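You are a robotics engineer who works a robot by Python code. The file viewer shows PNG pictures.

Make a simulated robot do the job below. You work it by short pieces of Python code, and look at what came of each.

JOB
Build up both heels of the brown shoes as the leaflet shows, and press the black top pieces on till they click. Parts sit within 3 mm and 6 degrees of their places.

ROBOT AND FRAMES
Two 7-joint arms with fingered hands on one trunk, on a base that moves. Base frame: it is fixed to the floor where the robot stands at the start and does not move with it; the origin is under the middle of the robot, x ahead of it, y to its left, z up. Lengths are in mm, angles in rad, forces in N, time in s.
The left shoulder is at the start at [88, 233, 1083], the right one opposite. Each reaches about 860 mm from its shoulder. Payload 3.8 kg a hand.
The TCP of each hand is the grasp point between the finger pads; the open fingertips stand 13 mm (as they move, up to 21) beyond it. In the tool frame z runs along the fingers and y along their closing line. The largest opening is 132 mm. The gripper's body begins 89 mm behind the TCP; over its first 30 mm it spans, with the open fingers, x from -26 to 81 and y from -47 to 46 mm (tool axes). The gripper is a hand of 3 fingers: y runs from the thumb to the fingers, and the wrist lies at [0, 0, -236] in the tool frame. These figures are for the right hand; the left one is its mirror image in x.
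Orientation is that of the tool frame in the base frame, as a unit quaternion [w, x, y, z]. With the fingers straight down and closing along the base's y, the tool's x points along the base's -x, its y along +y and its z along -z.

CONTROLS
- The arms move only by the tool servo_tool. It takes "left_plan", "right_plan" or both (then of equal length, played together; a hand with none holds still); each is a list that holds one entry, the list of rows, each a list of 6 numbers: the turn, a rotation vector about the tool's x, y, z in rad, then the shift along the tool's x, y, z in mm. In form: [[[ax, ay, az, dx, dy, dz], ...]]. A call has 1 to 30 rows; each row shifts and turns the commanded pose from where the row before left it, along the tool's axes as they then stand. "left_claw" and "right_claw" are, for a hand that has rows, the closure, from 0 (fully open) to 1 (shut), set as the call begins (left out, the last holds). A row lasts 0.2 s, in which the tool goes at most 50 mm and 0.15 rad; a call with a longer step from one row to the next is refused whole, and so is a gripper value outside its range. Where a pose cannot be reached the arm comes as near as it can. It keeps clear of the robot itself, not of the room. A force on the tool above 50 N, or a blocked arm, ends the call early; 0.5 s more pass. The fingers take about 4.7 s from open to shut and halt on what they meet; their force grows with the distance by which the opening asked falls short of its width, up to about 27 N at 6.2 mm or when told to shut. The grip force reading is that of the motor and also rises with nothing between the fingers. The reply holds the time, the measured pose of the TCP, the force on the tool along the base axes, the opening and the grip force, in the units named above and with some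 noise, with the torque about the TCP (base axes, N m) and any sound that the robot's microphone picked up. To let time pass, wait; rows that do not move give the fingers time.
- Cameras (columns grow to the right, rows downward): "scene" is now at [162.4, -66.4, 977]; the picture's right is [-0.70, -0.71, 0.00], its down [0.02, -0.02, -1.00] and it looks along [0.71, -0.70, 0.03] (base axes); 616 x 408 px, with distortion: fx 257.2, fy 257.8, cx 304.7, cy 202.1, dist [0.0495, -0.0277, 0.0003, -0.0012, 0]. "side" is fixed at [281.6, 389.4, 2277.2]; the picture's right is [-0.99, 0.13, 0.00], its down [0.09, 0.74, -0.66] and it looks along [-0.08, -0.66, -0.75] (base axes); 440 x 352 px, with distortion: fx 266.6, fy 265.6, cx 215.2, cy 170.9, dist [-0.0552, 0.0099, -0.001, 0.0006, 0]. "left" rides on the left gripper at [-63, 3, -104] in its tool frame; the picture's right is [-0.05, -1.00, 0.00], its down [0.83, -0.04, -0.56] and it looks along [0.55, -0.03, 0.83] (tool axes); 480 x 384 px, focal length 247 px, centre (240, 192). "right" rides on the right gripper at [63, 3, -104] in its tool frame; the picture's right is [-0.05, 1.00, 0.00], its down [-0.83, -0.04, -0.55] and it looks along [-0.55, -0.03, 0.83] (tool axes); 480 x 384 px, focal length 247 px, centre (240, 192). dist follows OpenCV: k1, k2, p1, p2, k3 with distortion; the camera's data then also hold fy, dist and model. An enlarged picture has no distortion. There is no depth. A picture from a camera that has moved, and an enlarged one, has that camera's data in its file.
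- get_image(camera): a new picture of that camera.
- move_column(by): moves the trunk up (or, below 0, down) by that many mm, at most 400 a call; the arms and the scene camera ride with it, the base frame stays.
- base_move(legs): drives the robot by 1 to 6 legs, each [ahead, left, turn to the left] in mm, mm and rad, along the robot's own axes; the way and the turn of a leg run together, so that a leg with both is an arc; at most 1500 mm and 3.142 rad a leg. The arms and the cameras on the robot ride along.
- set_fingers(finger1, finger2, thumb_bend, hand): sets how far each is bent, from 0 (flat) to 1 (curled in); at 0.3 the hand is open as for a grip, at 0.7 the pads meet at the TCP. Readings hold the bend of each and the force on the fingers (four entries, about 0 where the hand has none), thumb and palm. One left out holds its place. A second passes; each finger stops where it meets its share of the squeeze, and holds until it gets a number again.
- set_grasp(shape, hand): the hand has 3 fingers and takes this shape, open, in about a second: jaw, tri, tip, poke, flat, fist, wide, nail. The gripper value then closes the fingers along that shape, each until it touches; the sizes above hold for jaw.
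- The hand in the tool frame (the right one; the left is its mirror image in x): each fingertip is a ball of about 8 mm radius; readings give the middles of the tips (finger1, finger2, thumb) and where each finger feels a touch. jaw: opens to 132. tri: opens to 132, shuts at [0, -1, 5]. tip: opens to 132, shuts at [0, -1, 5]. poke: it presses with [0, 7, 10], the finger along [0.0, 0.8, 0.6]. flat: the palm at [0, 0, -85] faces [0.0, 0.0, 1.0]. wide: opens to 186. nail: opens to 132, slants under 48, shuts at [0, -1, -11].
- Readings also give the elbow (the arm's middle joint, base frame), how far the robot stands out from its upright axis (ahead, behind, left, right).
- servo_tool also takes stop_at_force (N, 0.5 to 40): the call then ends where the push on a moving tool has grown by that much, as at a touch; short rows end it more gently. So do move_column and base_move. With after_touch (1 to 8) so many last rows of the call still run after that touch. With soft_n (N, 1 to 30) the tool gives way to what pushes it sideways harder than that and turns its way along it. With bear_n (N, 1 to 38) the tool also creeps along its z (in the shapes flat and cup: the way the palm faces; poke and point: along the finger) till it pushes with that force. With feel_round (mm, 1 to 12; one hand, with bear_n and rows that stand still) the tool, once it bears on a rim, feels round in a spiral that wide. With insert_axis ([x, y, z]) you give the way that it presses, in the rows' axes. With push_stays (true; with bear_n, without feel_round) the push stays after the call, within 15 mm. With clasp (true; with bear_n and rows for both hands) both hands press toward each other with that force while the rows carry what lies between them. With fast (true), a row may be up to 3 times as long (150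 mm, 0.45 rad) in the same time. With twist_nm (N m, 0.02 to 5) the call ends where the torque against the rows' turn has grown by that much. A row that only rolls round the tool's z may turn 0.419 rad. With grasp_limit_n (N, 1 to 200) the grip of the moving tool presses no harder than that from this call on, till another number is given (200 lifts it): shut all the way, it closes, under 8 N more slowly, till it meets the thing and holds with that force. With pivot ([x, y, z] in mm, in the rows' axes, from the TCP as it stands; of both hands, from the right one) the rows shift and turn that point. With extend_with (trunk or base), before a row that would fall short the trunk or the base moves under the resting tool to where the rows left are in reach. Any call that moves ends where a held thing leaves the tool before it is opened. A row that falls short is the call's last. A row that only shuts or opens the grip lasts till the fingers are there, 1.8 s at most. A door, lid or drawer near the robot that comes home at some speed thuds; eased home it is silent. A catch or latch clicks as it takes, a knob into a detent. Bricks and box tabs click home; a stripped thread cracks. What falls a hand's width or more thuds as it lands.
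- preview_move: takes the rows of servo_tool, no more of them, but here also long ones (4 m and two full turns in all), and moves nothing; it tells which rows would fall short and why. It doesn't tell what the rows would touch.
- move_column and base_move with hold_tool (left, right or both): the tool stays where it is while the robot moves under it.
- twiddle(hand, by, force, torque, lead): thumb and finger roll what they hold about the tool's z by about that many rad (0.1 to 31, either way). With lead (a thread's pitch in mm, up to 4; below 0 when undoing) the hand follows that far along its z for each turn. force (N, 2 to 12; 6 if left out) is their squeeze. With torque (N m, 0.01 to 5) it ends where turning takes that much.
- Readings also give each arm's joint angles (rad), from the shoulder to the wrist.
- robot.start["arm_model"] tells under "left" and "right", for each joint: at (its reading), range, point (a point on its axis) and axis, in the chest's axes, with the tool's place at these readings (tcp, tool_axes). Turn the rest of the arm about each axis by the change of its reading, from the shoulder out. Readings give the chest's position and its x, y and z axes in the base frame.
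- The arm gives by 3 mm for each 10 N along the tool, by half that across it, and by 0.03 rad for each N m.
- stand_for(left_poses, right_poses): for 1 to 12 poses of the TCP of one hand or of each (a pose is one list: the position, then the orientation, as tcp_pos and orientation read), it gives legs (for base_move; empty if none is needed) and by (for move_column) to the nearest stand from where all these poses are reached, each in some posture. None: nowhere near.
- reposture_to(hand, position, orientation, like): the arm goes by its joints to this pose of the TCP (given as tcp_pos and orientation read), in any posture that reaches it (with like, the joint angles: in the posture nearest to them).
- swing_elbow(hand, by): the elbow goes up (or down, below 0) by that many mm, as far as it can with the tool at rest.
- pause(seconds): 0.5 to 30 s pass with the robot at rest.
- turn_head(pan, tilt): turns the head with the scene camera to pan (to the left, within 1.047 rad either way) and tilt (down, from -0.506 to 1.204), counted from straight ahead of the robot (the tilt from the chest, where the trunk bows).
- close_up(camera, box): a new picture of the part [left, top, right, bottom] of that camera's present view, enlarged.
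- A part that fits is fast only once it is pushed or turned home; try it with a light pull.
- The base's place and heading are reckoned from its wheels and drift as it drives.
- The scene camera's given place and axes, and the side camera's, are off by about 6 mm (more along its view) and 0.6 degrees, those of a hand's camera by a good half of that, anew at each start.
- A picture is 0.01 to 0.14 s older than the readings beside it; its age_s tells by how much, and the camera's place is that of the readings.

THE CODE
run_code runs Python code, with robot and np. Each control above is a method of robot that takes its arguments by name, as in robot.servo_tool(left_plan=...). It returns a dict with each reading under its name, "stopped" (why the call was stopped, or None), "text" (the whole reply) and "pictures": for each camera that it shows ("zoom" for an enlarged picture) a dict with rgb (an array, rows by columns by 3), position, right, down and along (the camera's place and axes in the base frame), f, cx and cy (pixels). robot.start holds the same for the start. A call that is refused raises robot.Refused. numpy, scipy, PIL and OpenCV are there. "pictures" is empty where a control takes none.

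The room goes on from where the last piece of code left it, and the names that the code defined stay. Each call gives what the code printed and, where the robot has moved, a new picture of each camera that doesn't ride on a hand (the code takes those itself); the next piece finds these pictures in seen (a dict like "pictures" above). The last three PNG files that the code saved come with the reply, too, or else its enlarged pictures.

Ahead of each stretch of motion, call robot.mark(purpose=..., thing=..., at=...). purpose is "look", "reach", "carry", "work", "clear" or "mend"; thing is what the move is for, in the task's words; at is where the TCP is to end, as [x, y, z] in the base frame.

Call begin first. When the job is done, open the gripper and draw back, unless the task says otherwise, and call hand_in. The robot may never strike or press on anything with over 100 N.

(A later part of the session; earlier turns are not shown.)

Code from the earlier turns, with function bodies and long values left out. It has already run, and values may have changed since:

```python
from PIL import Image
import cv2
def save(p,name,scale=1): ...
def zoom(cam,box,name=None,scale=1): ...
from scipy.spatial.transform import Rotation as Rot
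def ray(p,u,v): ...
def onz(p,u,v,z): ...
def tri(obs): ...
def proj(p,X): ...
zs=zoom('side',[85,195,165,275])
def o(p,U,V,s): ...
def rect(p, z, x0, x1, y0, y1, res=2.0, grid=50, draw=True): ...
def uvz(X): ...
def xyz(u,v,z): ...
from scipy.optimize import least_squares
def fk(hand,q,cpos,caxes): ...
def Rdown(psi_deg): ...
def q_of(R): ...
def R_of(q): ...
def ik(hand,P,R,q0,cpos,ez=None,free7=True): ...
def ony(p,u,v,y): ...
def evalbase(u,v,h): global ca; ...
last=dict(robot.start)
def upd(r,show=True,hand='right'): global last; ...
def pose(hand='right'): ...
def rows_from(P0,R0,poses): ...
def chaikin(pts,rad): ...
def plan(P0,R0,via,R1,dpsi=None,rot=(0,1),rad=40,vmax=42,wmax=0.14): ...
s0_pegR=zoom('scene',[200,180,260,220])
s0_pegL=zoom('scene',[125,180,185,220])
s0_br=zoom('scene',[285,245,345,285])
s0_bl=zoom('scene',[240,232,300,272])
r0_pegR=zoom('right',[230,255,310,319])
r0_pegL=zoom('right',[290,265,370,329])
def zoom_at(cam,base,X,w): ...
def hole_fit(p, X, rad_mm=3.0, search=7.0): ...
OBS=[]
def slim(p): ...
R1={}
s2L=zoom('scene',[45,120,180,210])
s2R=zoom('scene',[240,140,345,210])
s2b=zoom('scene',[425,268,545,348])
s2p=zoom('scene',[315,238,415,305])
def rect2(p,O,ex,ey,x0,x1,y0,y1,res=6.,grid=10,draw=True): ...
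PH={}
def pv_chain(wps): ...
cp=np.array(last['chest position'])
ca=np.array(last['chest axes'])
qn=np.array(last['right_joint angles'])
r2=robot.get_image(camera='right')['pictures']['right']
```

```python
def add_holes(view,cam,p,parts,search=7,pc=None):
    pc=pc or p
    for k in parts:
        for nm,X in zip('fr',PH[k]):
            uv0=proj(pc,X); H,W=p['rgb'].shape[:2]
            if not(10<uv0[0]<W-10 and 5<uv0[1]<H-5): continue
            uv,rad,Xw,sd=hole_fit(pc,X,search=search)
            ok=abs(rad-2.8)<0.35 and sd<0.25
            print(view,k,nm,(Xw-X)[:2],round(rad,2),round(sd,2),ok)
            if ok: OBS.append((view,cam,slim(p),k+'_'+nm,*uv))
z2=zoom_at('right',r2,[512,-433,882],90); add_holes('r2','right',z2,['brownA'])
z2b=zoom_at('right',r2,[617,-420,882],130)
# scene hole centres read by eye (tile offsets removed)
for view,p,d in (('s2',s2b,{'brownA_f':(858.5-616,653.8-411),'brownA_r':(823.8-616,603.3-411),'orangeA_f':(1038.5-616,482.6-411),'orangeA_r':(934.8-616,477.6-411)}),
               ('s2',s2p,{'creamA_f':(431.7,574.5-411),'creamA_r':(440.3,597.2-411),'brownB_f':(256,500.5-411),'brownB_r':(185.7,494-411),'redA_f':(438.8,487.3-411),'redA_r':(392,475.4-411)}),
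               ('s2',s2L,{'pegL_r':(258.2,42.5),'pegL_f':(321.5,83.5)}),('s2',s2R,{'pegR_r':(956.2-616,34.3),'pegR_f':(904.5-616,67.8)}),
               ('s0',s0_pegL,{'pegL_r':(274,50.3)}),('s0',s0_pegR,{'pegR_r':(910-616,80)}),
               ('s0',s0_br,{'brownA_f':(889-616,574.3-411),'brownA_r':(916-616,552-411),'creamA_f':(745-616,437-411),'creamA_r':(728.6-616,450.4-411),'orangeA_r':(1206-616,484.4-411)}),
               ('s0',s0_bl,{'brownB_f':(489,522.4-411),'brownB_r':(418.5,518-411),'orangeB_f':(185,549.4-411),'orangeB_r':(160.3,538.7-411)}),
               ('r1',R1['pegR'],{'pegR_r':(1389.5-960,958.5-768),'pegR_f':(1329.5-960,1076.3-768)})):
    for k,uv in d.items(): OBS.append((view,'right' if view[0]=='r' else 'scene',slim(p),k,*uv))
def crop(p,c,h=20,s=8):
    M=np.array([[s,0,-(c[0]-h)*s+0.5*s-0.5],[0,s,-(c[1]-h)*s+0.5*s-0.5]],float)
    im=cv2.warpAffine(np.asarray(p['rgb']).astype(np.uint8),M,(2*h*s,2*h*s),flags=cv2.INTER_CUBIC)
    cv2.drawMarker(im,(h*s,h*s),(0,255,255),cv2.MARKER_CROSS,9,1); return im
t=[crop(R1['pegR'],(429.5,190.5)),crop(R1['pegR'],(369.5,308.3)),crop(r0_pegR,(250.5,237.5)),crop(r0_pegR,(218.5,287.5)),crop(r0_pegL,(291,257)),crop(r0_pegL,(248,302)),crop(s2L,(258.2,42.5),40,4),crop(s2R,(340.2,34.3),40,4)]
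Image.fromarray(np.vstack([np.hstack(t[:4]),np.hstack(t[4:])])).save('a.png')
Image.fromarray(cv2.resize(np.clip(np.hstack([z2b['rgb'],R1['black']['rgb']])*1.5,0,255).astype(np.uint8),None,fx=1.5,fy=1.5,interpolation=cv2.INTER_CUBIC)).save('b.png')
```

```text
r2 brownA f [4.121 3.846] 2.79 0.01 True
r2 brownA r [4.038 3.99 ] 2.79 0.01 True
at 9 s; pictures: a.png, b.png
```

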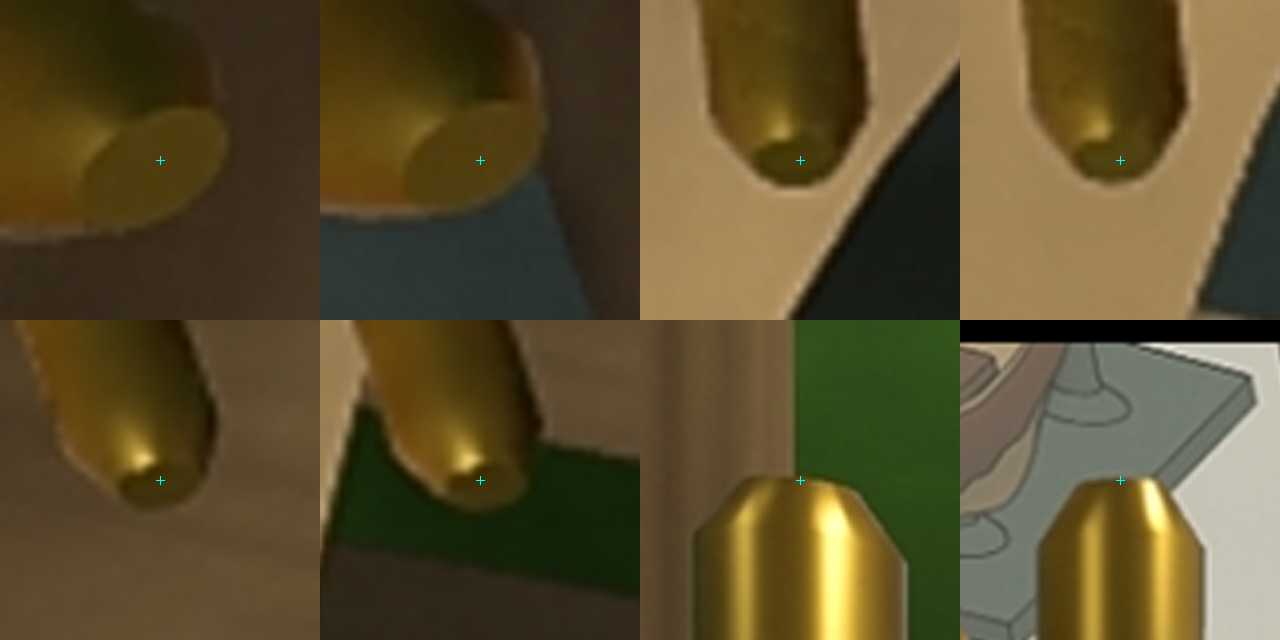

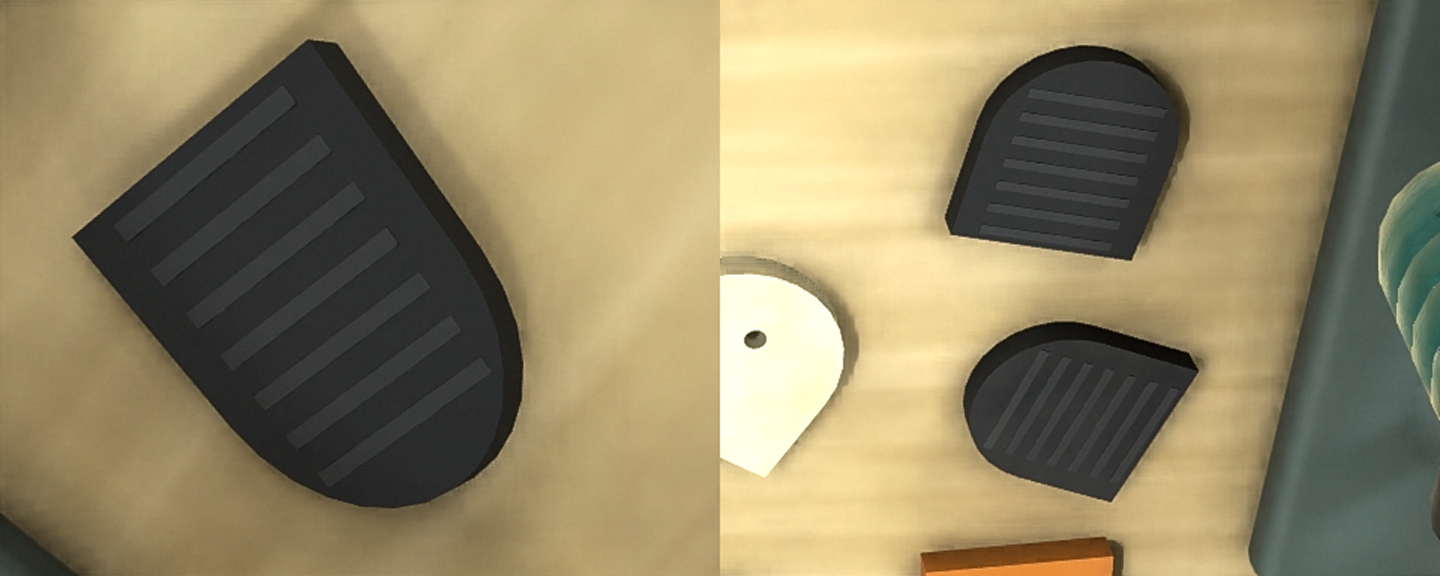

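```python
OBS=[x for x in OBS if not (x[0]=='r1' and x[3].startswith('peg'))]
def addo(view,p,d):
    for k,uv in d.items(): OBS.append((view,'right' if view[0]=='r' else 'scene',slim(p),k,*uv))
addo('r1',R1['pegR'],{'pegR_r':(429.5-7/8,190.5+9/8),'pegR_f':(369.5-6/8,308.3-5/8)})
addo('r0',r0_pegR,{'pegR_r':(250.5-6/8,237.5+1/8),'pegR_f':(218.5-7/8,287.5)})
addo('r0',r0_pegL,{'pegL_r':(291-1/8,257+6/8),'pegL_f':(248+6/8,302+7/8)})
addo('r2',z2b,{'blackA_cl':(73/1.5,236.5/1.5),'blackA_cr':(309/1.5,39.5/1.5)})
addo('r1',R1['black'],{'blackA_cl':((1133-720)/1.5,261.5/1.5),'blackA_cr':((950-720)/1.5,234.5/1.5)})
addo('s2',s2p,{'blackA_cl':(132.5,657-411),'blackA_cr':(345,649.5-411)})
CAL={'right':np.zeros(6),'scene':np.zeros(6)}
def camR(p): return np.stack([p['right'],p['down'],p['along']],1)
def orth(R): u_,s_,vt=np.linalg.svd(R); return u_@vt
def corr(p,cam='right',c=None):
    c=CAL[cam] if c is None else c
    R=orth(camR(p)); q=dict(p); q['position']=np.array(p['position'])+R@c[3:]; R=R@Rot.from_rotvec(c[:3]).as_matrix()
    q['right'],q['down'],q['along']=R[:,0],R[:,1],R[:,2]; return q
FE={}; ZT=[882.,5.]
def BA(verbose=True,extra=None):
    global VIEWC
    feats=sorted({x[3] for x in OBS}); views=sorted({x[0] for x in OBS})
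    for f in feats:
        if f not in FE:
            x=[x for x in OBS if x[3]==f and x[1]=='right'][0]; FE[f]=onz(x[2],x[4],x[5],1016 if f.startswith('peg') else 882)
    fi=np.array([feats.index(x[3]) for x in OBS]); vi=np.array([views.index(x[0]) for x in OBS]); ci=np.array([x[1]=='scene' for x in OBS]).astype(int)
    e0=np.array([x[0] in('r0','s0') for x in OBS]); Rn=np.array([orth(camR(x[2])) for x in OBS]); Pn=np.array([x[2]['position'] for x in OBS])
    xy=np.array([[(x[4]-x[2]['cx'])/x[2]['f'],(x[5]-x[2]['cy'])/x[2]['f']] for x in OBS]); sg=np.array([np.hypot(0.6/x[2]['f'],0.0002) for x in OBS])
    nv=len(views)
    def un(x): return x[:12].reshape(2,6),x[12:15],x[15],x[16:16+6*nv].reshape(nv,6),x[16+6*nv:].reshape(-1,3)
    def res(x,raw=False):
        c,od,zt,vw,F=un(x); X=F[fi].copy()
        X[e0]=(X[e0]-[270,-70,0])@Rot.from_euler('z',od[2]).as_matrix().T+[270+od[0],-70+od[1],0]
        d=X-Pn-vw[vi,3:]; d=d-np.cross(vw[vi,:3],d)
        d=np.einsum('nij,ni->nj',Rn,d)-c[ci,3:]
        d=np.einsum('nij,ni->nj',Rot.from_rotvec(c[:,:3]).as_matrix()[ci],d)
        e=(d[:,:2]/d[:,2:]-xy)/sg[:,None]
        if raw: return e
        o_=[e.ravel(),c[0,:3]/.006,c[0,3:]/3.5,c[1,:3]/.01,c[1,3:]/6,od/[4,4,.01],(vw/([.0007]*3+[.25]*3)).ravel(),[(zt-ZT[0])/ZT[1]]]
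        D=dict(zip(feats,F)); pz=np.mean([D[f][2] for f in feats if f.startswith('peg')])
        for f in feats:
            if f.startswith('peg'): o_.append([(D[f][2]-pz)/.05])
            else: o_.append([(D[f][2]-zt)/(.05 if not f.startswith('black') else 1.)])
            if f.endswith('_f') and f[:-1]+'r' in D: o_.append([(np.linalg.norm(D[f]-D[f[:-1]+'r'])-22)/.04])
        o_.append((D['pegL_f']-D['pegL_r']-D['pegR_f']+D['pegR_r'])/.1)
        if extra: o_.append(extra(c,D))
        return np.concatenate(o_)
    x0=np.concatenate([CAL['right'],CAL['scene'],np.zeros(3),[882],np.zeros(6*nv),np.concatenate([FE[f] for f in feats])])
    s=least_squares(res,x0,x_scale='jac',loss='soft_l1',f_scale=2.); c,od,zt,vw,F=un(s.x)
    sd=np.sqrt(np.diag(np.linalg.inv(s.jac.T@s.jac))); sc,sod,szt,svw,sF=un(sd)
    CAL['right'],CAL['scene']=c[0].copy(),c[1].copy(); FE.update(dict(zip(feats,F.copy()))); VIEWC=dict(zip(views,vw))
    e=res(s.x,True); print('rms',np.sqrt((e**2).mean()).round(2),'cost',round(s.cost,1),'zt %.2f+-%.2f'%(zt,szt),'odo',od)
    print('right',c[0,:3]*1e3,c[0,3:],'+-',sc[0,:3]*1e3,sc[0,3:]); print('scene',c[1,:3]*1e3,c[1,3:],'+-',sc[1,:3]*1e3,sc[1,3:])
    if verbose:
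        for v,w in zip(views,vw): print(' ',v,(w[:3]*1e3).round(1),w[3:].round(2))
    for f,X,s_ in zip(feats,F,sF):
        if verbose or f.startswith('peg'): print(' ',f,X.round(2),s_.round(2))
    for x,ee in zip(OBS,e):
        if np.abs(ee).max()>3: print('  out',x[0],x[3],ee)
BA()
```

```text
rms 0.32 cost 12.4 zt 880.43+-2.64 odo [-2.89  -0.18   0.007]
right [ 5.514 -2.402 -1.869] [4.102 1.37  0.439] +- [1.204 2.094 2.862] [0.465 1.488 2.218]
scene [-6.217 -3.74  -5.919] [-0.683 -1.552  0.64 ] +- [0.684 3.298 0.818] [0.88  2.624 0.753]
  r0 [ 0.7 -0.2 -0.2] [0.06 0.02 0.17]
  r1 [-0.5  0.5  0.4] [-0.05 -0.   -0.37]
  r2 [ 0.1 -0.1 -0.2] [-0.01 -0.02  0.15]
  s0 [ 0.3 -0.1  0. ] [-0.05 -0.02  0.09]
  s2 [-0.4  0.1 -0. ] [ 0.05  0.02 -0.09]
  blackA_cl [ 650.7  -409.01  880.21] [0.5  0.62 2.64]
  blackA_cr [ 626.14 -446.43  880.4 ] [0.44 0.54 2.64]
  brownA_f [ 507.28 -420.37  880.41] [0.26 0.29 2.64]
  brownA_r [ 518.45 -439.33  880.43] [0.26 0.3  2.64]
  brownB_f [ 735.01 -556.67  880.42] [0.86 0.95 2.64]
  brownB_r [ 755.17 -547.86  880.43] [0.83 0.99 2.64]
  creamA_f [ 649.74 -516.46  880.43] [0.55 0.64 2.64]
  creamA_r [ 636.53 -498.87  880.43] [0.52 0.61 2.64]
  creamB_f [ 821.97 -417.2   880.43] [1.03 1.15 2.64]
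  creamB_r [ 836.4  -400.59  880.43] [1.02 1.2  2.64]
  orangeA_f [ 511.54 -558.3   880.43] [0.48 0.41 2.64]
  orangeA_r [ 528.49 -544.28  880.42] [0.45 0.43 2.64]
  orangeB_f [ 746.78 -462.73  880.43] [0.78 0.92 2.64]
  orangeB_r [ 767.83 -469.16  880.43] [0.78 0.99 2.64]
  pegL_f [ 633.18 -185.78 1014.13] [0.97 0.78 2.62]
  pegL_r [ 612.66 -177.86 1014.12] [0.99 0.75 2.62]
  pegR_f [ 593.08 -290.39 1014.14] [0.61 0.54 2.62]
  pegR_r [ 572.55 -282.5  1014.15] [0.63 0.5  2.62]
  redA_f [ 711.89 -619.5   880.42] [0.94 0.97 2.64]
  redA_r [ 733.01 -625.67  880.43] [0.96 1.01 2.64]
at 9 s; pictures: none, as the robot has not moved
```

```python
def go(via,psi,dpsi=None,claw=None,rot=(0,1),rad=40,vmax=42,wmax=0.14,R1_=None,frm=None,pad=0,**kw):
    P0,R0=frm if frm is not None else pose()
    ps_=plan(P0,R0,via,Rdown(psi) if R1_ is None else R1_,dpsi,rot,rad,vmax,wmax)
    rows=rows_from(P0,R0,ps_)+[[0.]*6]*pad
    if claw is not None: kw['right_claw']=float(claw)
    assert len(rows)<=30,len(rows)
    r=upd(robot.servo_tool(right_plan=[rows],**kw))
    P,R=pose(); print('    rows',len(rows),'err',P-ps_[-1][0],np.degrees(Rot.from_matrix(R@ps_[-1][1].T).as_rotvec()).round(2),'q',last['right_joint angles'])
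    return r
def grip_pose(k,off=5.5):
    f_,r_=FE[k+'_f'],FE[k+'_r']; d=(f_-r_); d[2]=0; d/=np.linalg.norm(d); psi=np.degrees(np.arctan2(-d[1],-d[0]))
    return (f_+r_)/2+off*d+0.6*Rdown(psi)[:,1],psi
G,psi=grip_pose('brownA'); print(G,psi)
r=go([[G[0],G[1],906]],psi,claw=0.46,vmax=9)
print(last['right_fingertips'],last['right_bend'],r['pictures'].keys())
r3=robot.get_image(camera='right')['pictures']['right']; save(r3,'a.png',2)
z3=zoom_at('right',r3,[512,-431,882],110)
for k in PH: PH[k]=[FE[k+'_f'],FE[k+'_r']]
add_holes('r3','right',z3,['brownA'],pc=corr(z3))
zs3=zoom('scene',[400,235,565,345],'b.png',2)
```

```text
[ 509.555 -425.418  880.422] -59.49917148271517
t 11.8 stop: None | tcp [ 507.5 -424.6  906. ] psi -59.84 z-axis [ 0.001  0.002 -1.   ] F [-0.1, 0.1, -0.1] M [-0.01, -0.03, 0.03] w 72.0 gf 0.0
    ["right joints allow a turn about the tool's z of: [5.76, -0.175]"]
    rows 11 err [-2.055  0.818  0.   ] [ 0.1  -0.06 -0.35] q [1.749, 1.637, -1.011, 2.449, 1.843, -1.548, -2.772]
[[11.9, 43.6, 4.6], [-12.0, 42.9, 5.4], [-0.3, -44.8, 4.4]] [0.49, 0.49, 0.47] dict_keys([])
r3 brownA f [ 0.819 -8.058] 3.05 0.72 False
r3 brownA r [-6.791 -2.333] 3.15 0.72 False
at 12 s; pictures: scene, side, a.png, b.png
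```

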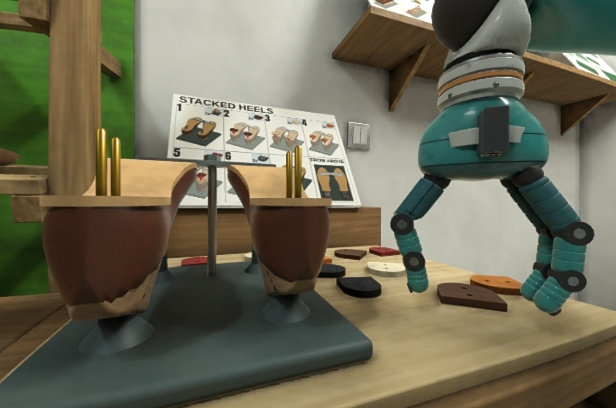

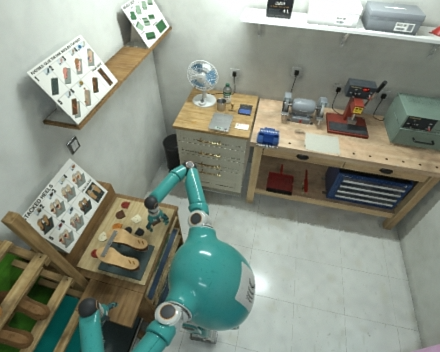

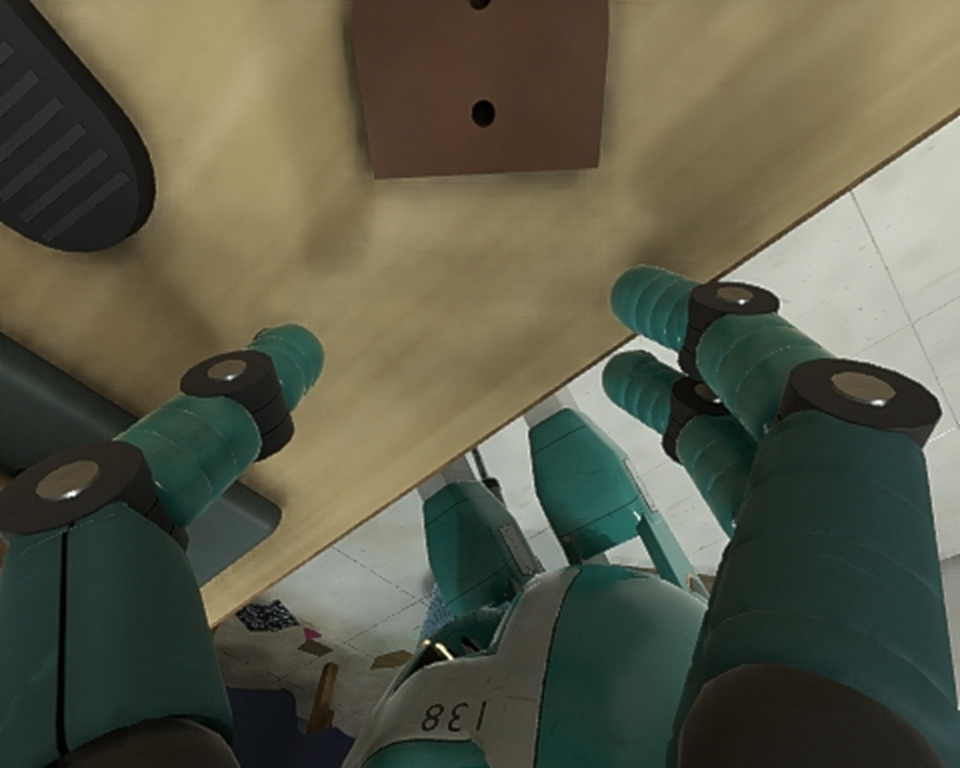

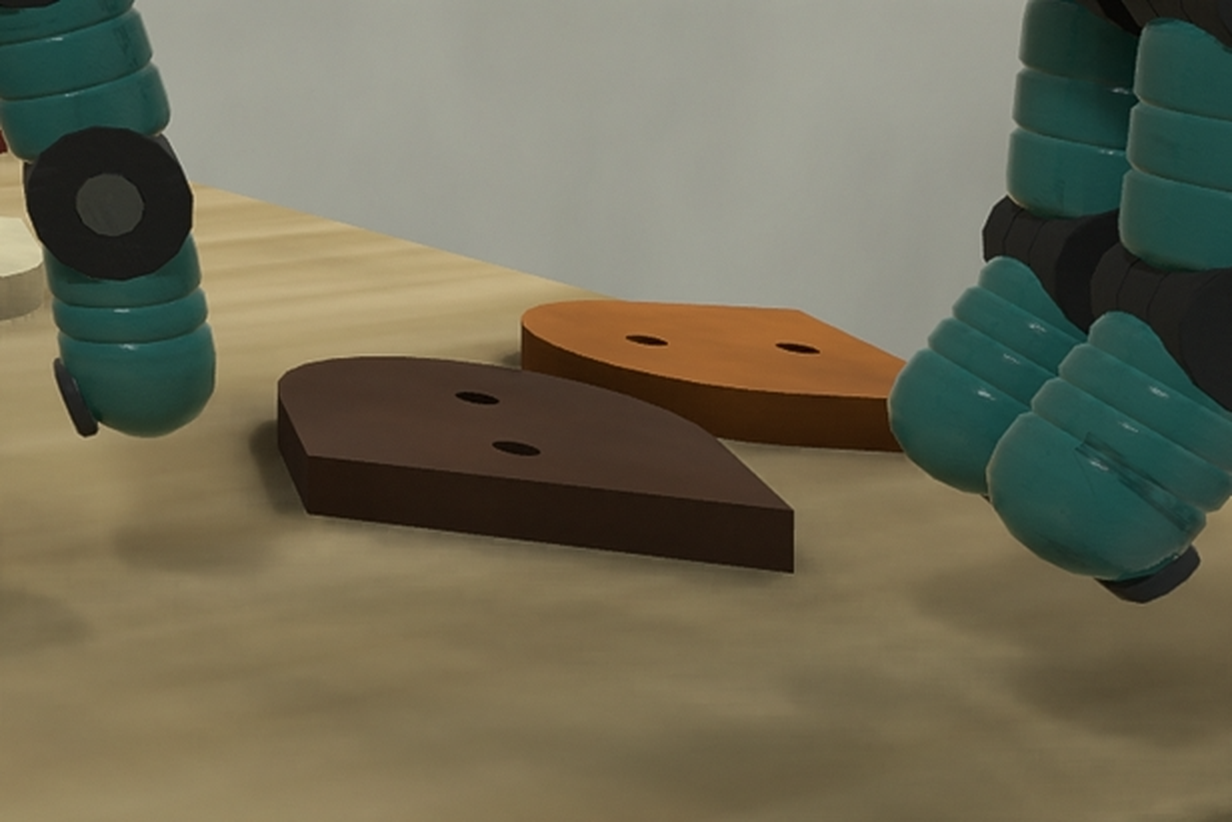

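```python
print(r['text'][-900:])
r3=robot.get_image(camera='right')['pictures']['right']; c3=corr(r3)
for n,(a,b) in dict(f=(483,113),r=(479,-4),cl=(375,179),cr=(599,168)).items(): print(n,onz(c3,a/2,b/2,880.4))
zsn=zoom('side',[85,195,165,275])
Image.fromarray(np.hstack([rect(zs,880,400,950,-720,-150,1.3),rect(zsn,880,400,950,-720,-150,1.3)])).save('a.png'); save(r3,'b.png',2)
cs=corr(zs3,'scene'); print(onz(cs,516/2,448/2,880.4),onz(cs,477/2,397/2,880.4),onz(cs,798/2,348/2,880.4),onz(cs,646.5/2,340/2,880.4))
```

```text
108, 1.695, -0.574]
left_elbow: [623.7, 359.3, 1170.9]
right_tcp_pos: [507.5, -424.6, 906.0]
right_orientation: [-0.001, 0.867, -0.499, 0.0]
right_force: [-0.1, 0.1, -0.1]
right_moment: [-0.01, -0.03, 0.03]
right_grip_width: 72.0
right_gripper_force: 0.0
right_shape: jaw
right_bend: [0.49, 0.49, 0.47]
right_finger forces: [0.0, 0.1, 0.0, 0.0, 0.0, 0.0]
right_fingertips: [[11.9, 43.6, 4.6], [-12.0, 42.9, 5.4], [-0.3, -44.8, 4.4]]
right_joint angles: [1.749, 1.637, -1.011, 2.449, 1.843, -1.548, -2.772]
right_elbow: [301.2, -640.3, 1139.5]
right joints allow a turn about the tool's z of: [5.76, -0.175]
trunk travel left (down, up): [-373.0, 108.0]
robot x, y, heading: [267.9, -73.2, -0.366]
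stands out: [448.0, 280.0, 602.0, 585.0]
chest position: [308.9, -87.7, 1071.6]
chest axes: [[0.8334, -0.3158, -0.4536], [0.3543, 0.9351, 0.0], [0.4242, -0.1607, 0.8912]]
head pan, tilt: [-0.351, -0.002]
f [ 526.299 -472.116  880.4  ]
r [ 536.868 -490.724  880.4  ]
cl [ 543.483 -447.106  880.4  ]
cr [ 495.626 -474.571  880.4  ]
[ 524.994 -471.625  880.4  ] [ 536.156 -491.221  880.4  ] [ 511.428 -558.323  880.4  ] [ 528.516 -544.303  880.4  ]
at 12 s; pictures: a.png, b.png
```

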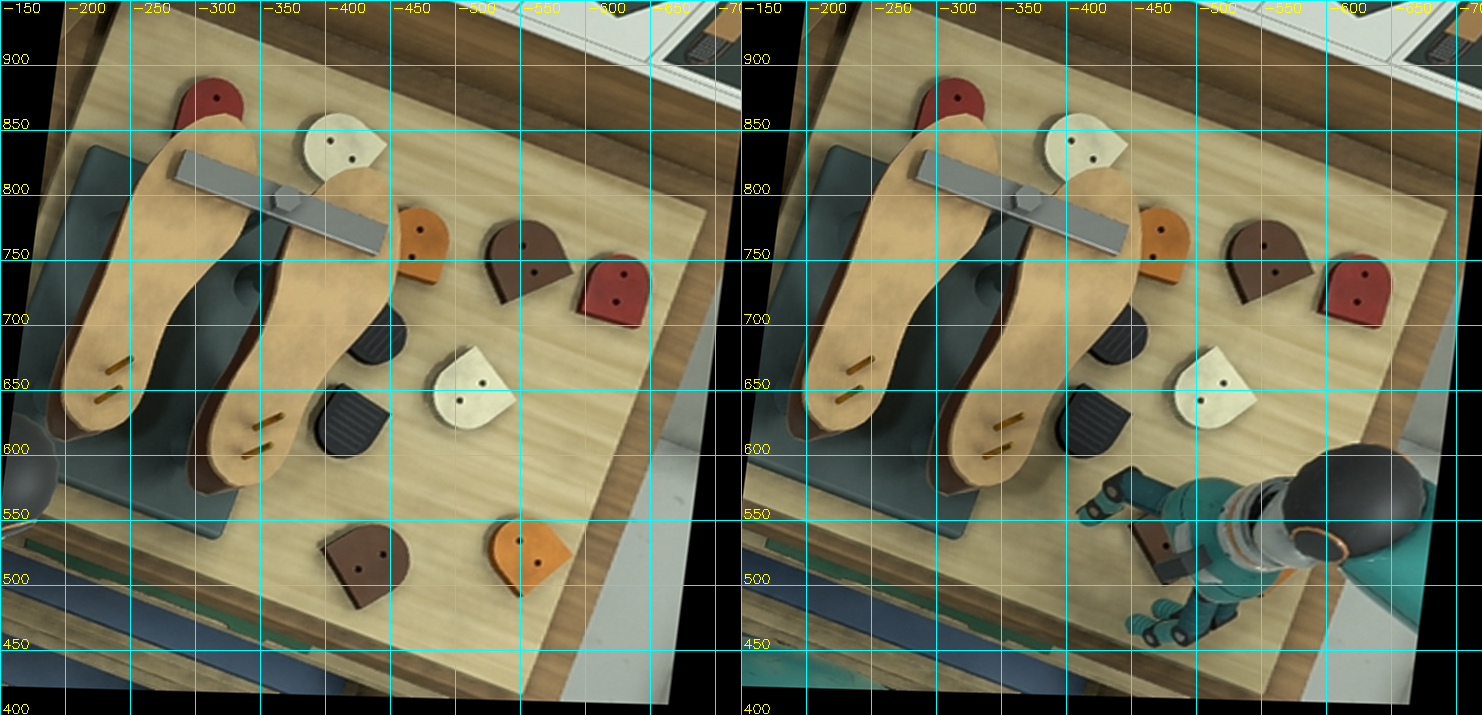

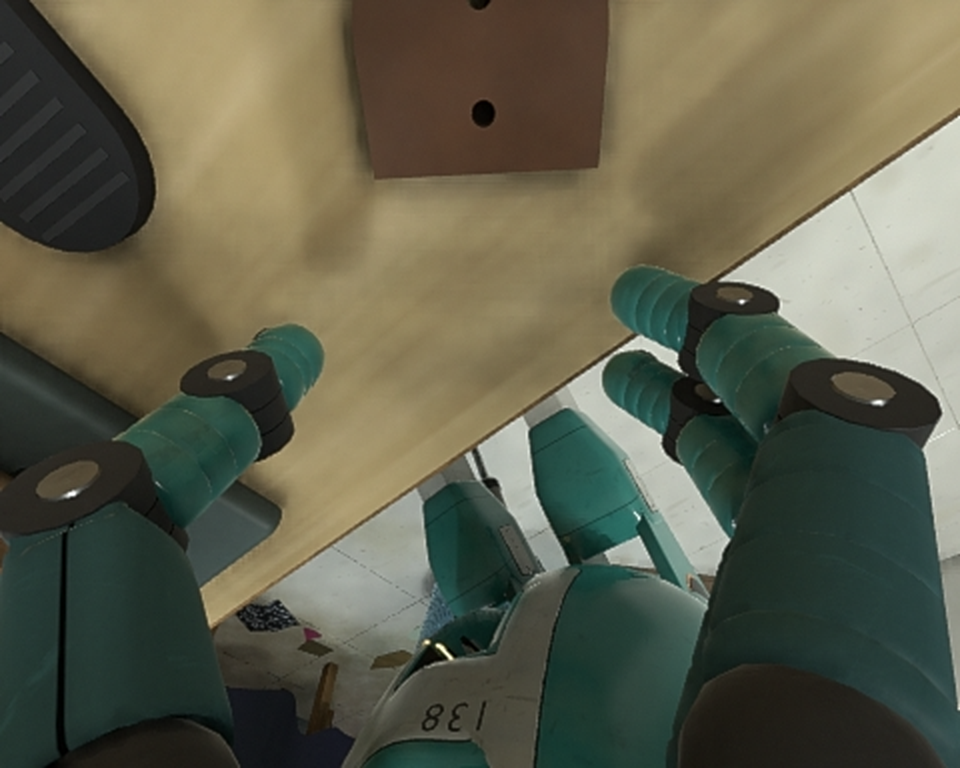

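```python
FE['brownA2_f']=np.array([525.7,-471.9,880.4]); FE['brownA2_r']=FE['brownA2_f']+22*np.array([np.cos(np.radians(-60.2)),np.sin(np.radians(-60.2)),0])
PH['brownA2']=[FE['brownA2_f'],FE['brownA2_r']]
z3=zoom('right',[170,0,315,116]); add_holes('r3','right',z3,['brownA2'],pc=corr(z3))
addo('s2',zs3,{'brownA2_f':(516.3/2,448.5/2),'brownA2_r':(477/2,397.5/2)})
print(slim(zs3)['position'],slim(s2b)['position'])
G,psi=grip_pose('brownA2'); print(G,psi)
P0,R0=pose()
for dp in (0,-2,-4):
    print(dp,robot.preview_move(right_plan=[rows_from(P0,R0,plan(P0,R0,[[G[0],G[1],904],[G[0],G[1],885]],Rdown(psi+dp),rad=10,vmax=20))])['text'])
```

```text
r3 brownA2 f [ 0.414 -0.111] 2.82 0.01 True
[ 431.5 -168.8  974. ] [ 431.6 -168.8  974.3]
[ 527.913 -476.971  880.4  ] -60.200000000000024
0 every row is in reach
right fingertips at the last pose, as now bent (base frame): [[497.0, -509.0, 880.0], [485.0, -488.0, 880.0], [568.0, -455.0, 880.0]]
-2 every row is in reach
right fingertips at the last pose, as now bent (base frame): [[496.0, -508.0, 880.0], [485.0, -487.0, 880.0], [568.0, -457.0, 880.0]]
-4 every row is in reach
right fingertips at the last pose, as now bent (base frame): [[495.0, -507.0, 880.0], [485.0, -486.0, 880.0], [569.0, -458.0, 880.0]]
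at 12 s; pictures: scene, side, 081_zoom.png
```

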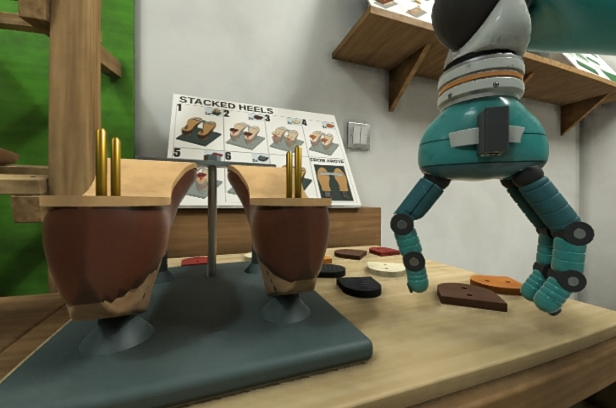

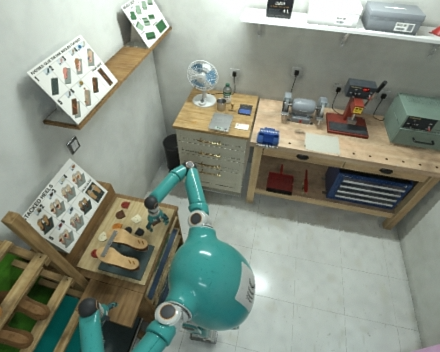

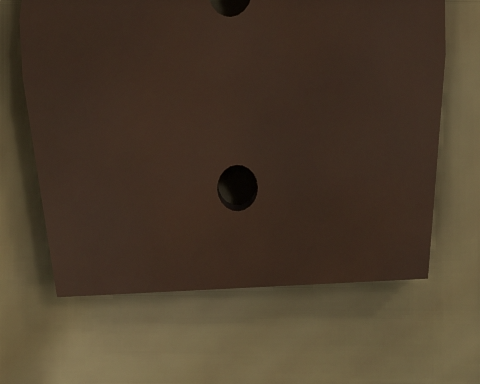

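```python
robot.mark(purpose='reach',thing='first brown heel lift',at=[float(G[0]),float(G[1]),886])
r=go([[G[0],G[1],904],[G[0],G[1],893]],psi,rad=12,vmax=20)
r4=robot.get_image(camera='right')['pictures']['right']; save(r4,'a.png',2)
z4=zoom_at('right',r4,(FE['brownA2_f']+FE['brownA2_r'])/2,110)
add_holes('r4','right',z4,['brownA2'],pc=corr(z4))
print(r4['position'],z4['position'],last['right_fingertips'])
zs4=zoom('scene',[400,235,565,345],'b.png',2)
BA(False); print(FE['brownA2_f'],FE['brownA2_r'],VIEWC)
```

```text
t 13.5 stop: None | tcp [ 528.1 -478.6  892.6] psi -60.36 z-axis [-0.005 -0.004 -1.   ] F [-0.6, -1.0, 0.6] M [-0.01, 0.01, -0.04] w 72.0 gf 0.1
    ["right joints allow a turn about the tool's z of: [5.934, 0.0]"]
    rows 5 err [ 0.187 -1.629 -0.4  ] [-0.24  0.27 -0.16] q [1.667, 1.691, -1.033, 2.299, 1.785, -1.525, -2.981]
r4 brownA2 f [-0.036  0.026] 2.82 0.01 True
r4 brownA2 r [0.054 0.032] 2.83 0.01 True
[ 557.3 -533.8  996.8] [ 557.3 -533.8  996.8] [[11.9, 43.6, 4.6], [-12.0, 42.9, 5.4], [-0.3, -44.8, 4.4]]
rms 0.33 cost 15.4 zt 880.49+-2.62 odo [-3.002  0.025  0.007]
right [ 5.6   -2.837 -2.491] [4.431 1.518 0.622] +- [1.169 1.991 2.502] [0.424 1.484 2.195]
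scene [-6.219 -4.266 -5.983] [-0.669 -1.577  0.811] +- [0.677 2.925 0.818] [0.807 2.618 0.641]
  pegL_f [ 633.15 -185.79 1014.12] [0.89 0.63 2.61]
  pegL_r [ 612.62 -177.89 1014.11] [0.91 0.6  2.61]
  pegR_f [ 593.17 -290.35 1014.14] [0.56 0.44 2.61]
  pegR_r [ 572.63 -282.47 1014.14] [0.58 0.41 2.61]
[ 525.385 -471.909  880.48 ] [ 536.386 -490.961  880.49 ] {'r0': array([ 0.001, -0.   , -0.   ,  0.064,  0.003,  0.154]), 'r1': array([-0.   ,  0.   ,  0.001, -0.047,  0.009, -0.316]), 'r2': array([ 0.   , -0.001, -0.   ,  0.312, -0.033,  0.127]), 'r3': array([ 0.   ,  0.   ,  0.   , -0.352,  0.029,  0.014]), 'r4': array([-0.   , -0.   , -0.   ,  0.007, -0.012, -0.015]), 's0': array([ 0.   , -0.   ,  0.   , -0.053, -0.003,  0.09 ]), 's2': array([-0.   ,  0.   ,  0.   ,  0.052,  0.008, -0.088])}
at 13 s; pictures: scene, side, a.png, b.png
```

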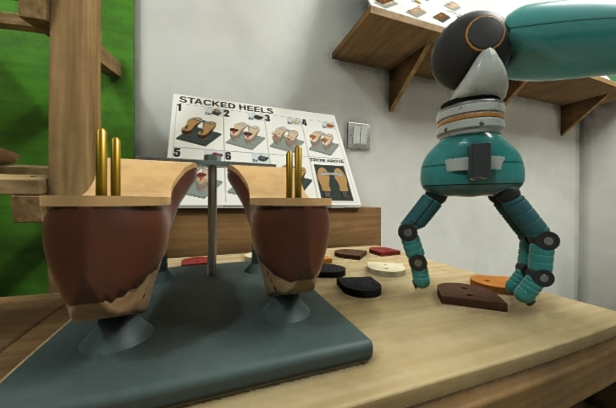

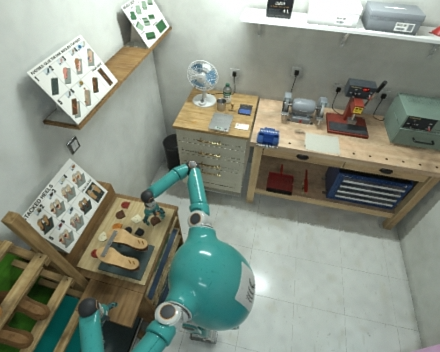

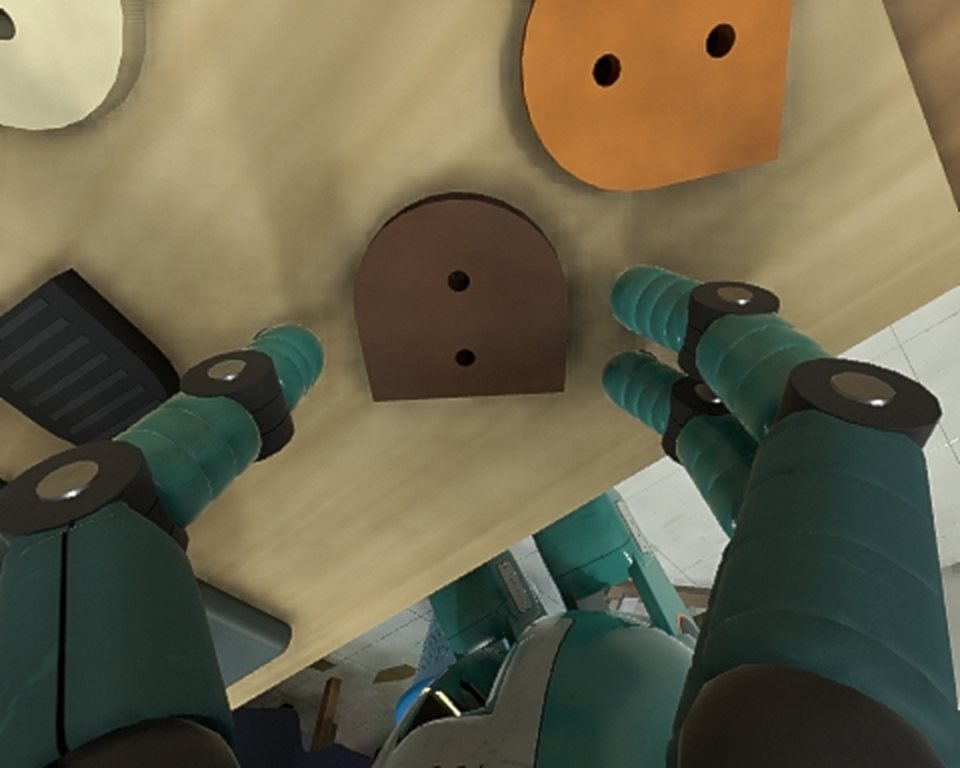

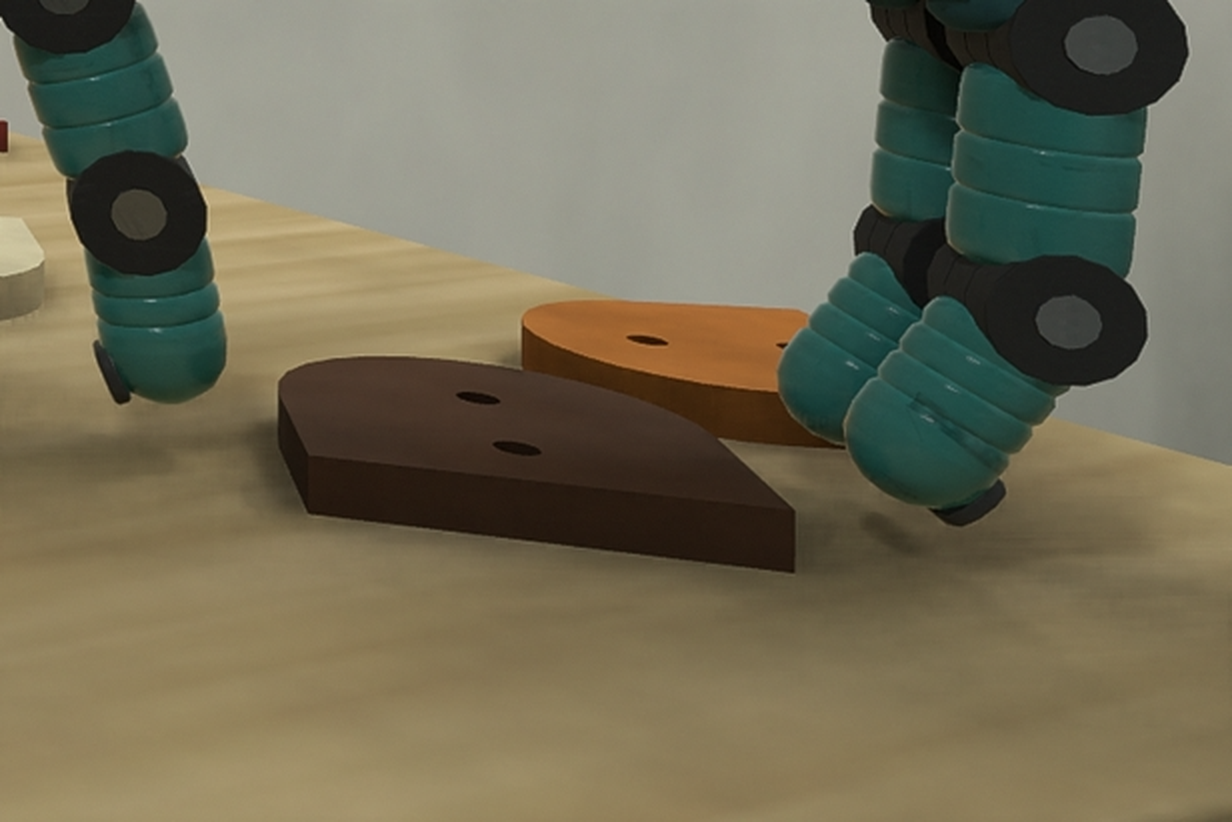

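```python
z4o=zoom_at('right',r4,(FE['orangeA_f']+FE['orangeA_r'])/2,120); add_holes('r4','right',z4o,['orangeA'],pc=corr(z4o))
z4k=zoom('right',[0,125,120,221])
rows=[[0,0,0,-0.5,0,1.5]]*3+[[0,0,0,0,0,0.7]]*12
r=upd(robot.servo_tool(right_plan=[rows],stop_at_force=2.0))
print(last['right_finger forces'],last['right_fingertips'])
print([l for l in r['text'].split('\n') if l.startswith('right')])
zs5=zoom('scene',[400,235,565,345],'b.png',2)
```

```text
r4 orangeA f [0.499 0.122] 2.81 0.01 True
r4 orangeA r [0.453 0.071] 2.81 0.01 True
t 16.0 stop: stopped in row 10 (right hand): the force on the tool changed by as much as was asked; the commanded pose now lies on the row's line, as far along as the tool got | tcp [ 528.2 -476.9  886.3] psi -60.26 z-axis [-0.005 -0.004 -1.   ] F [0.0, -0.7, 0.2] M [-0.01, 0.03, -0.03] w 72.1 gf 0.0
    ["right joints allow a turn about the tool's z of: [5.934, 0.0]", "stopped in row 10 (right hand): the force on the tool changed by as much as was asked; the commanded pose now lies on the row's line, as far along as the tool got"]
[0.1, 0.1, 0.0, 0.0, 0.0, 0.1] [[11.9, 43.6, 4.6], [-12.0, 42.9, 5.4], [-0.3, -44.8, 4.4]]
['right_tcp_pos: [528.2, -476.9, 886.3]', 'right_orientation: [0.003, 0.865, -0.502, -0.001]', 'right_force: [0.0, -0.7, 0.2]', 'right_moment: [-0.01, 0.03, -0.03]', 'right_grip_width: 72.1', 'right_gripper_force: 0.0', 'right_shape: jaw', 'right_bend: [0.48, 0.48, 0.47]', 'right_finger forces: [0.1, 0.1, 0.0, 0.0, 0.0, 0.1]', 'right_fingertips: [[11.9, 43.6, 4.6], [-12.0, 42.9, 5.4], [-0.3, -44.8, 4.4]]', 'right_joint angles: [1.703, 1.696, -1.1, 2.309, 1.772, -1.494, -2.981]', 'right_elbow: [281.8, -644.7, 1142.3]', "right joints allow a turn about the tool's z of: [5.934, 0.0]"]
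at 16 s; pictures: scene, side, b.png
```

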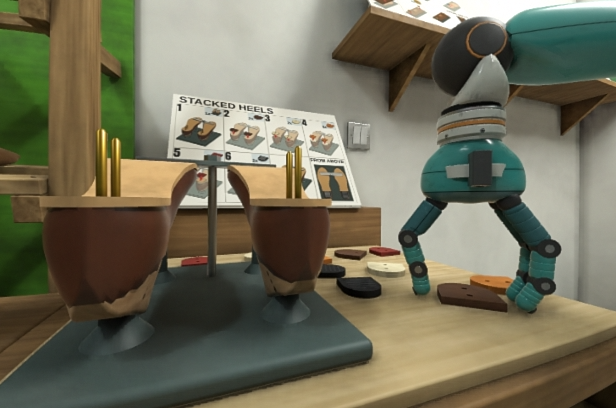

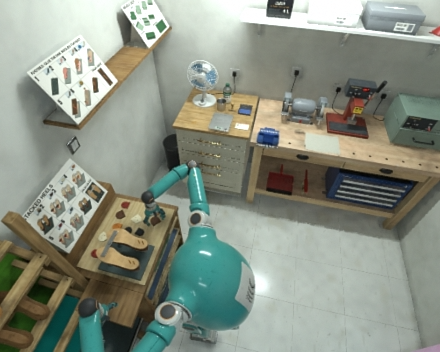

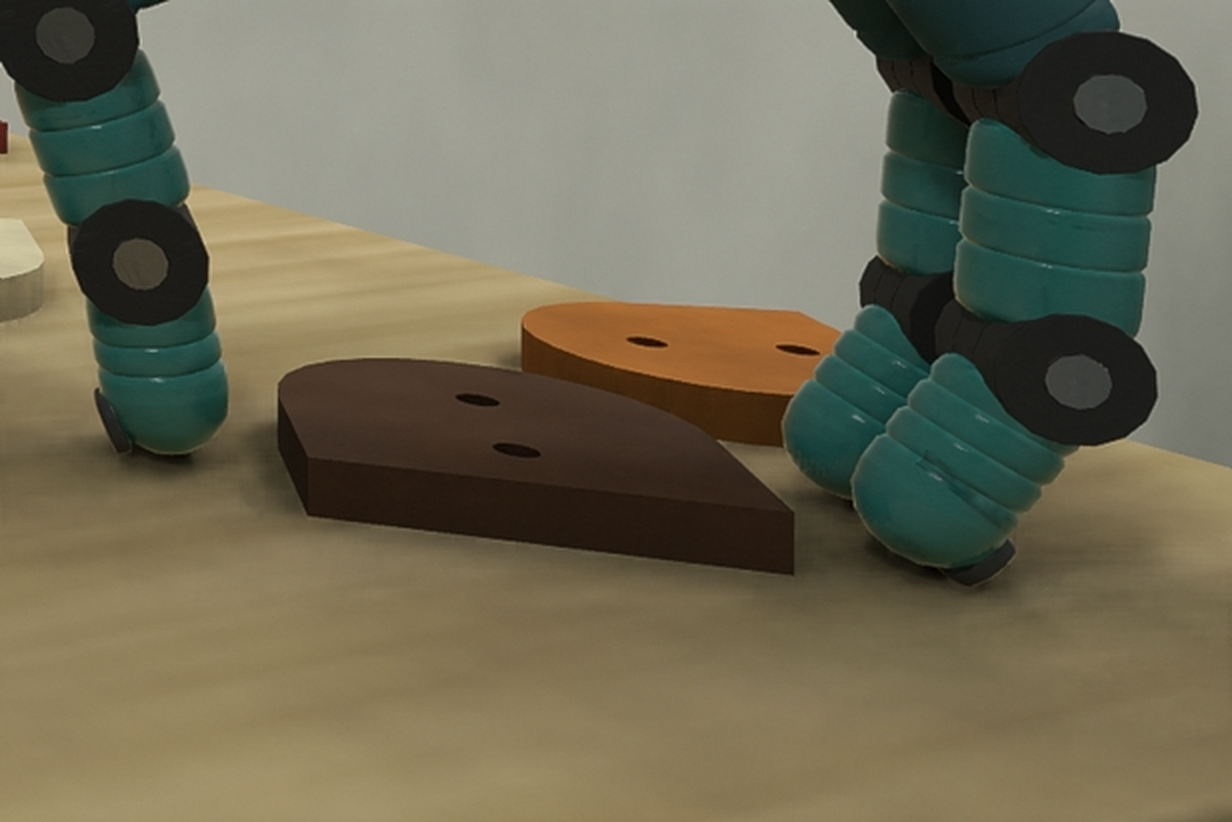

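```python
r=upd(robot.servo_tool(right_plan=[[[0.]*6]],right_claw=1.0,grasp_limit_n=14))
def rl(r): print([l for l in r['text'].split('\n') if l.startswith('right') and any(k in l for k in ('finger','touch','bend','feel'))])
rl(r)
r5=robot.get_image(camera='right')['pictures']['right']
z5=zoom('right',[140,85,340,245],'a.png',2)
zs5=zoom('scene',[400,235,565,345],'b.png',2)
for X in PH['brownA2']: print(hole_fit(corr(z5),X)[1:])
```

```text
t 17.7 stop: None | tcp [ 528.2 -477.   886.7] psi -60.26 z-axis [-0.005 -0.004 -1.   ] F [-0.4, -0.3, 1.3] M [0.01, -0.01, 0.0] w 48.7 gf 13.7
    ["right joints allow a turn about the tool's z of: [5.934, 0.0]"]
['right_bend: [0.55, 0.55, 0.55]', 'right_finger forces: [6.1, 6.1, 0.0, 0.0, 11.9, 0.0]', 'right_fingertips: [[12.0, 31.7, 4.5], [-12.3, 32.1, 5.2], [-0.1, -33.6, 4.2]]', 'right_touch: [[10.8, 26.5, 7.5], [-12.2, 27.0, 6.9], [0.1, -27.5, 6.8]]']
(np.float64(2.8055122503103913), array([ 525.41 , -472.369,  880.4  ]), np.float64(0.024573049965729135))
(np.float64(2.8156466472532213), array([ 536.401, -491.512,  880.4  ]), np.float64(0.07087627876579458))
at 18 s; pictures: scene, side, a.png, b.png
```

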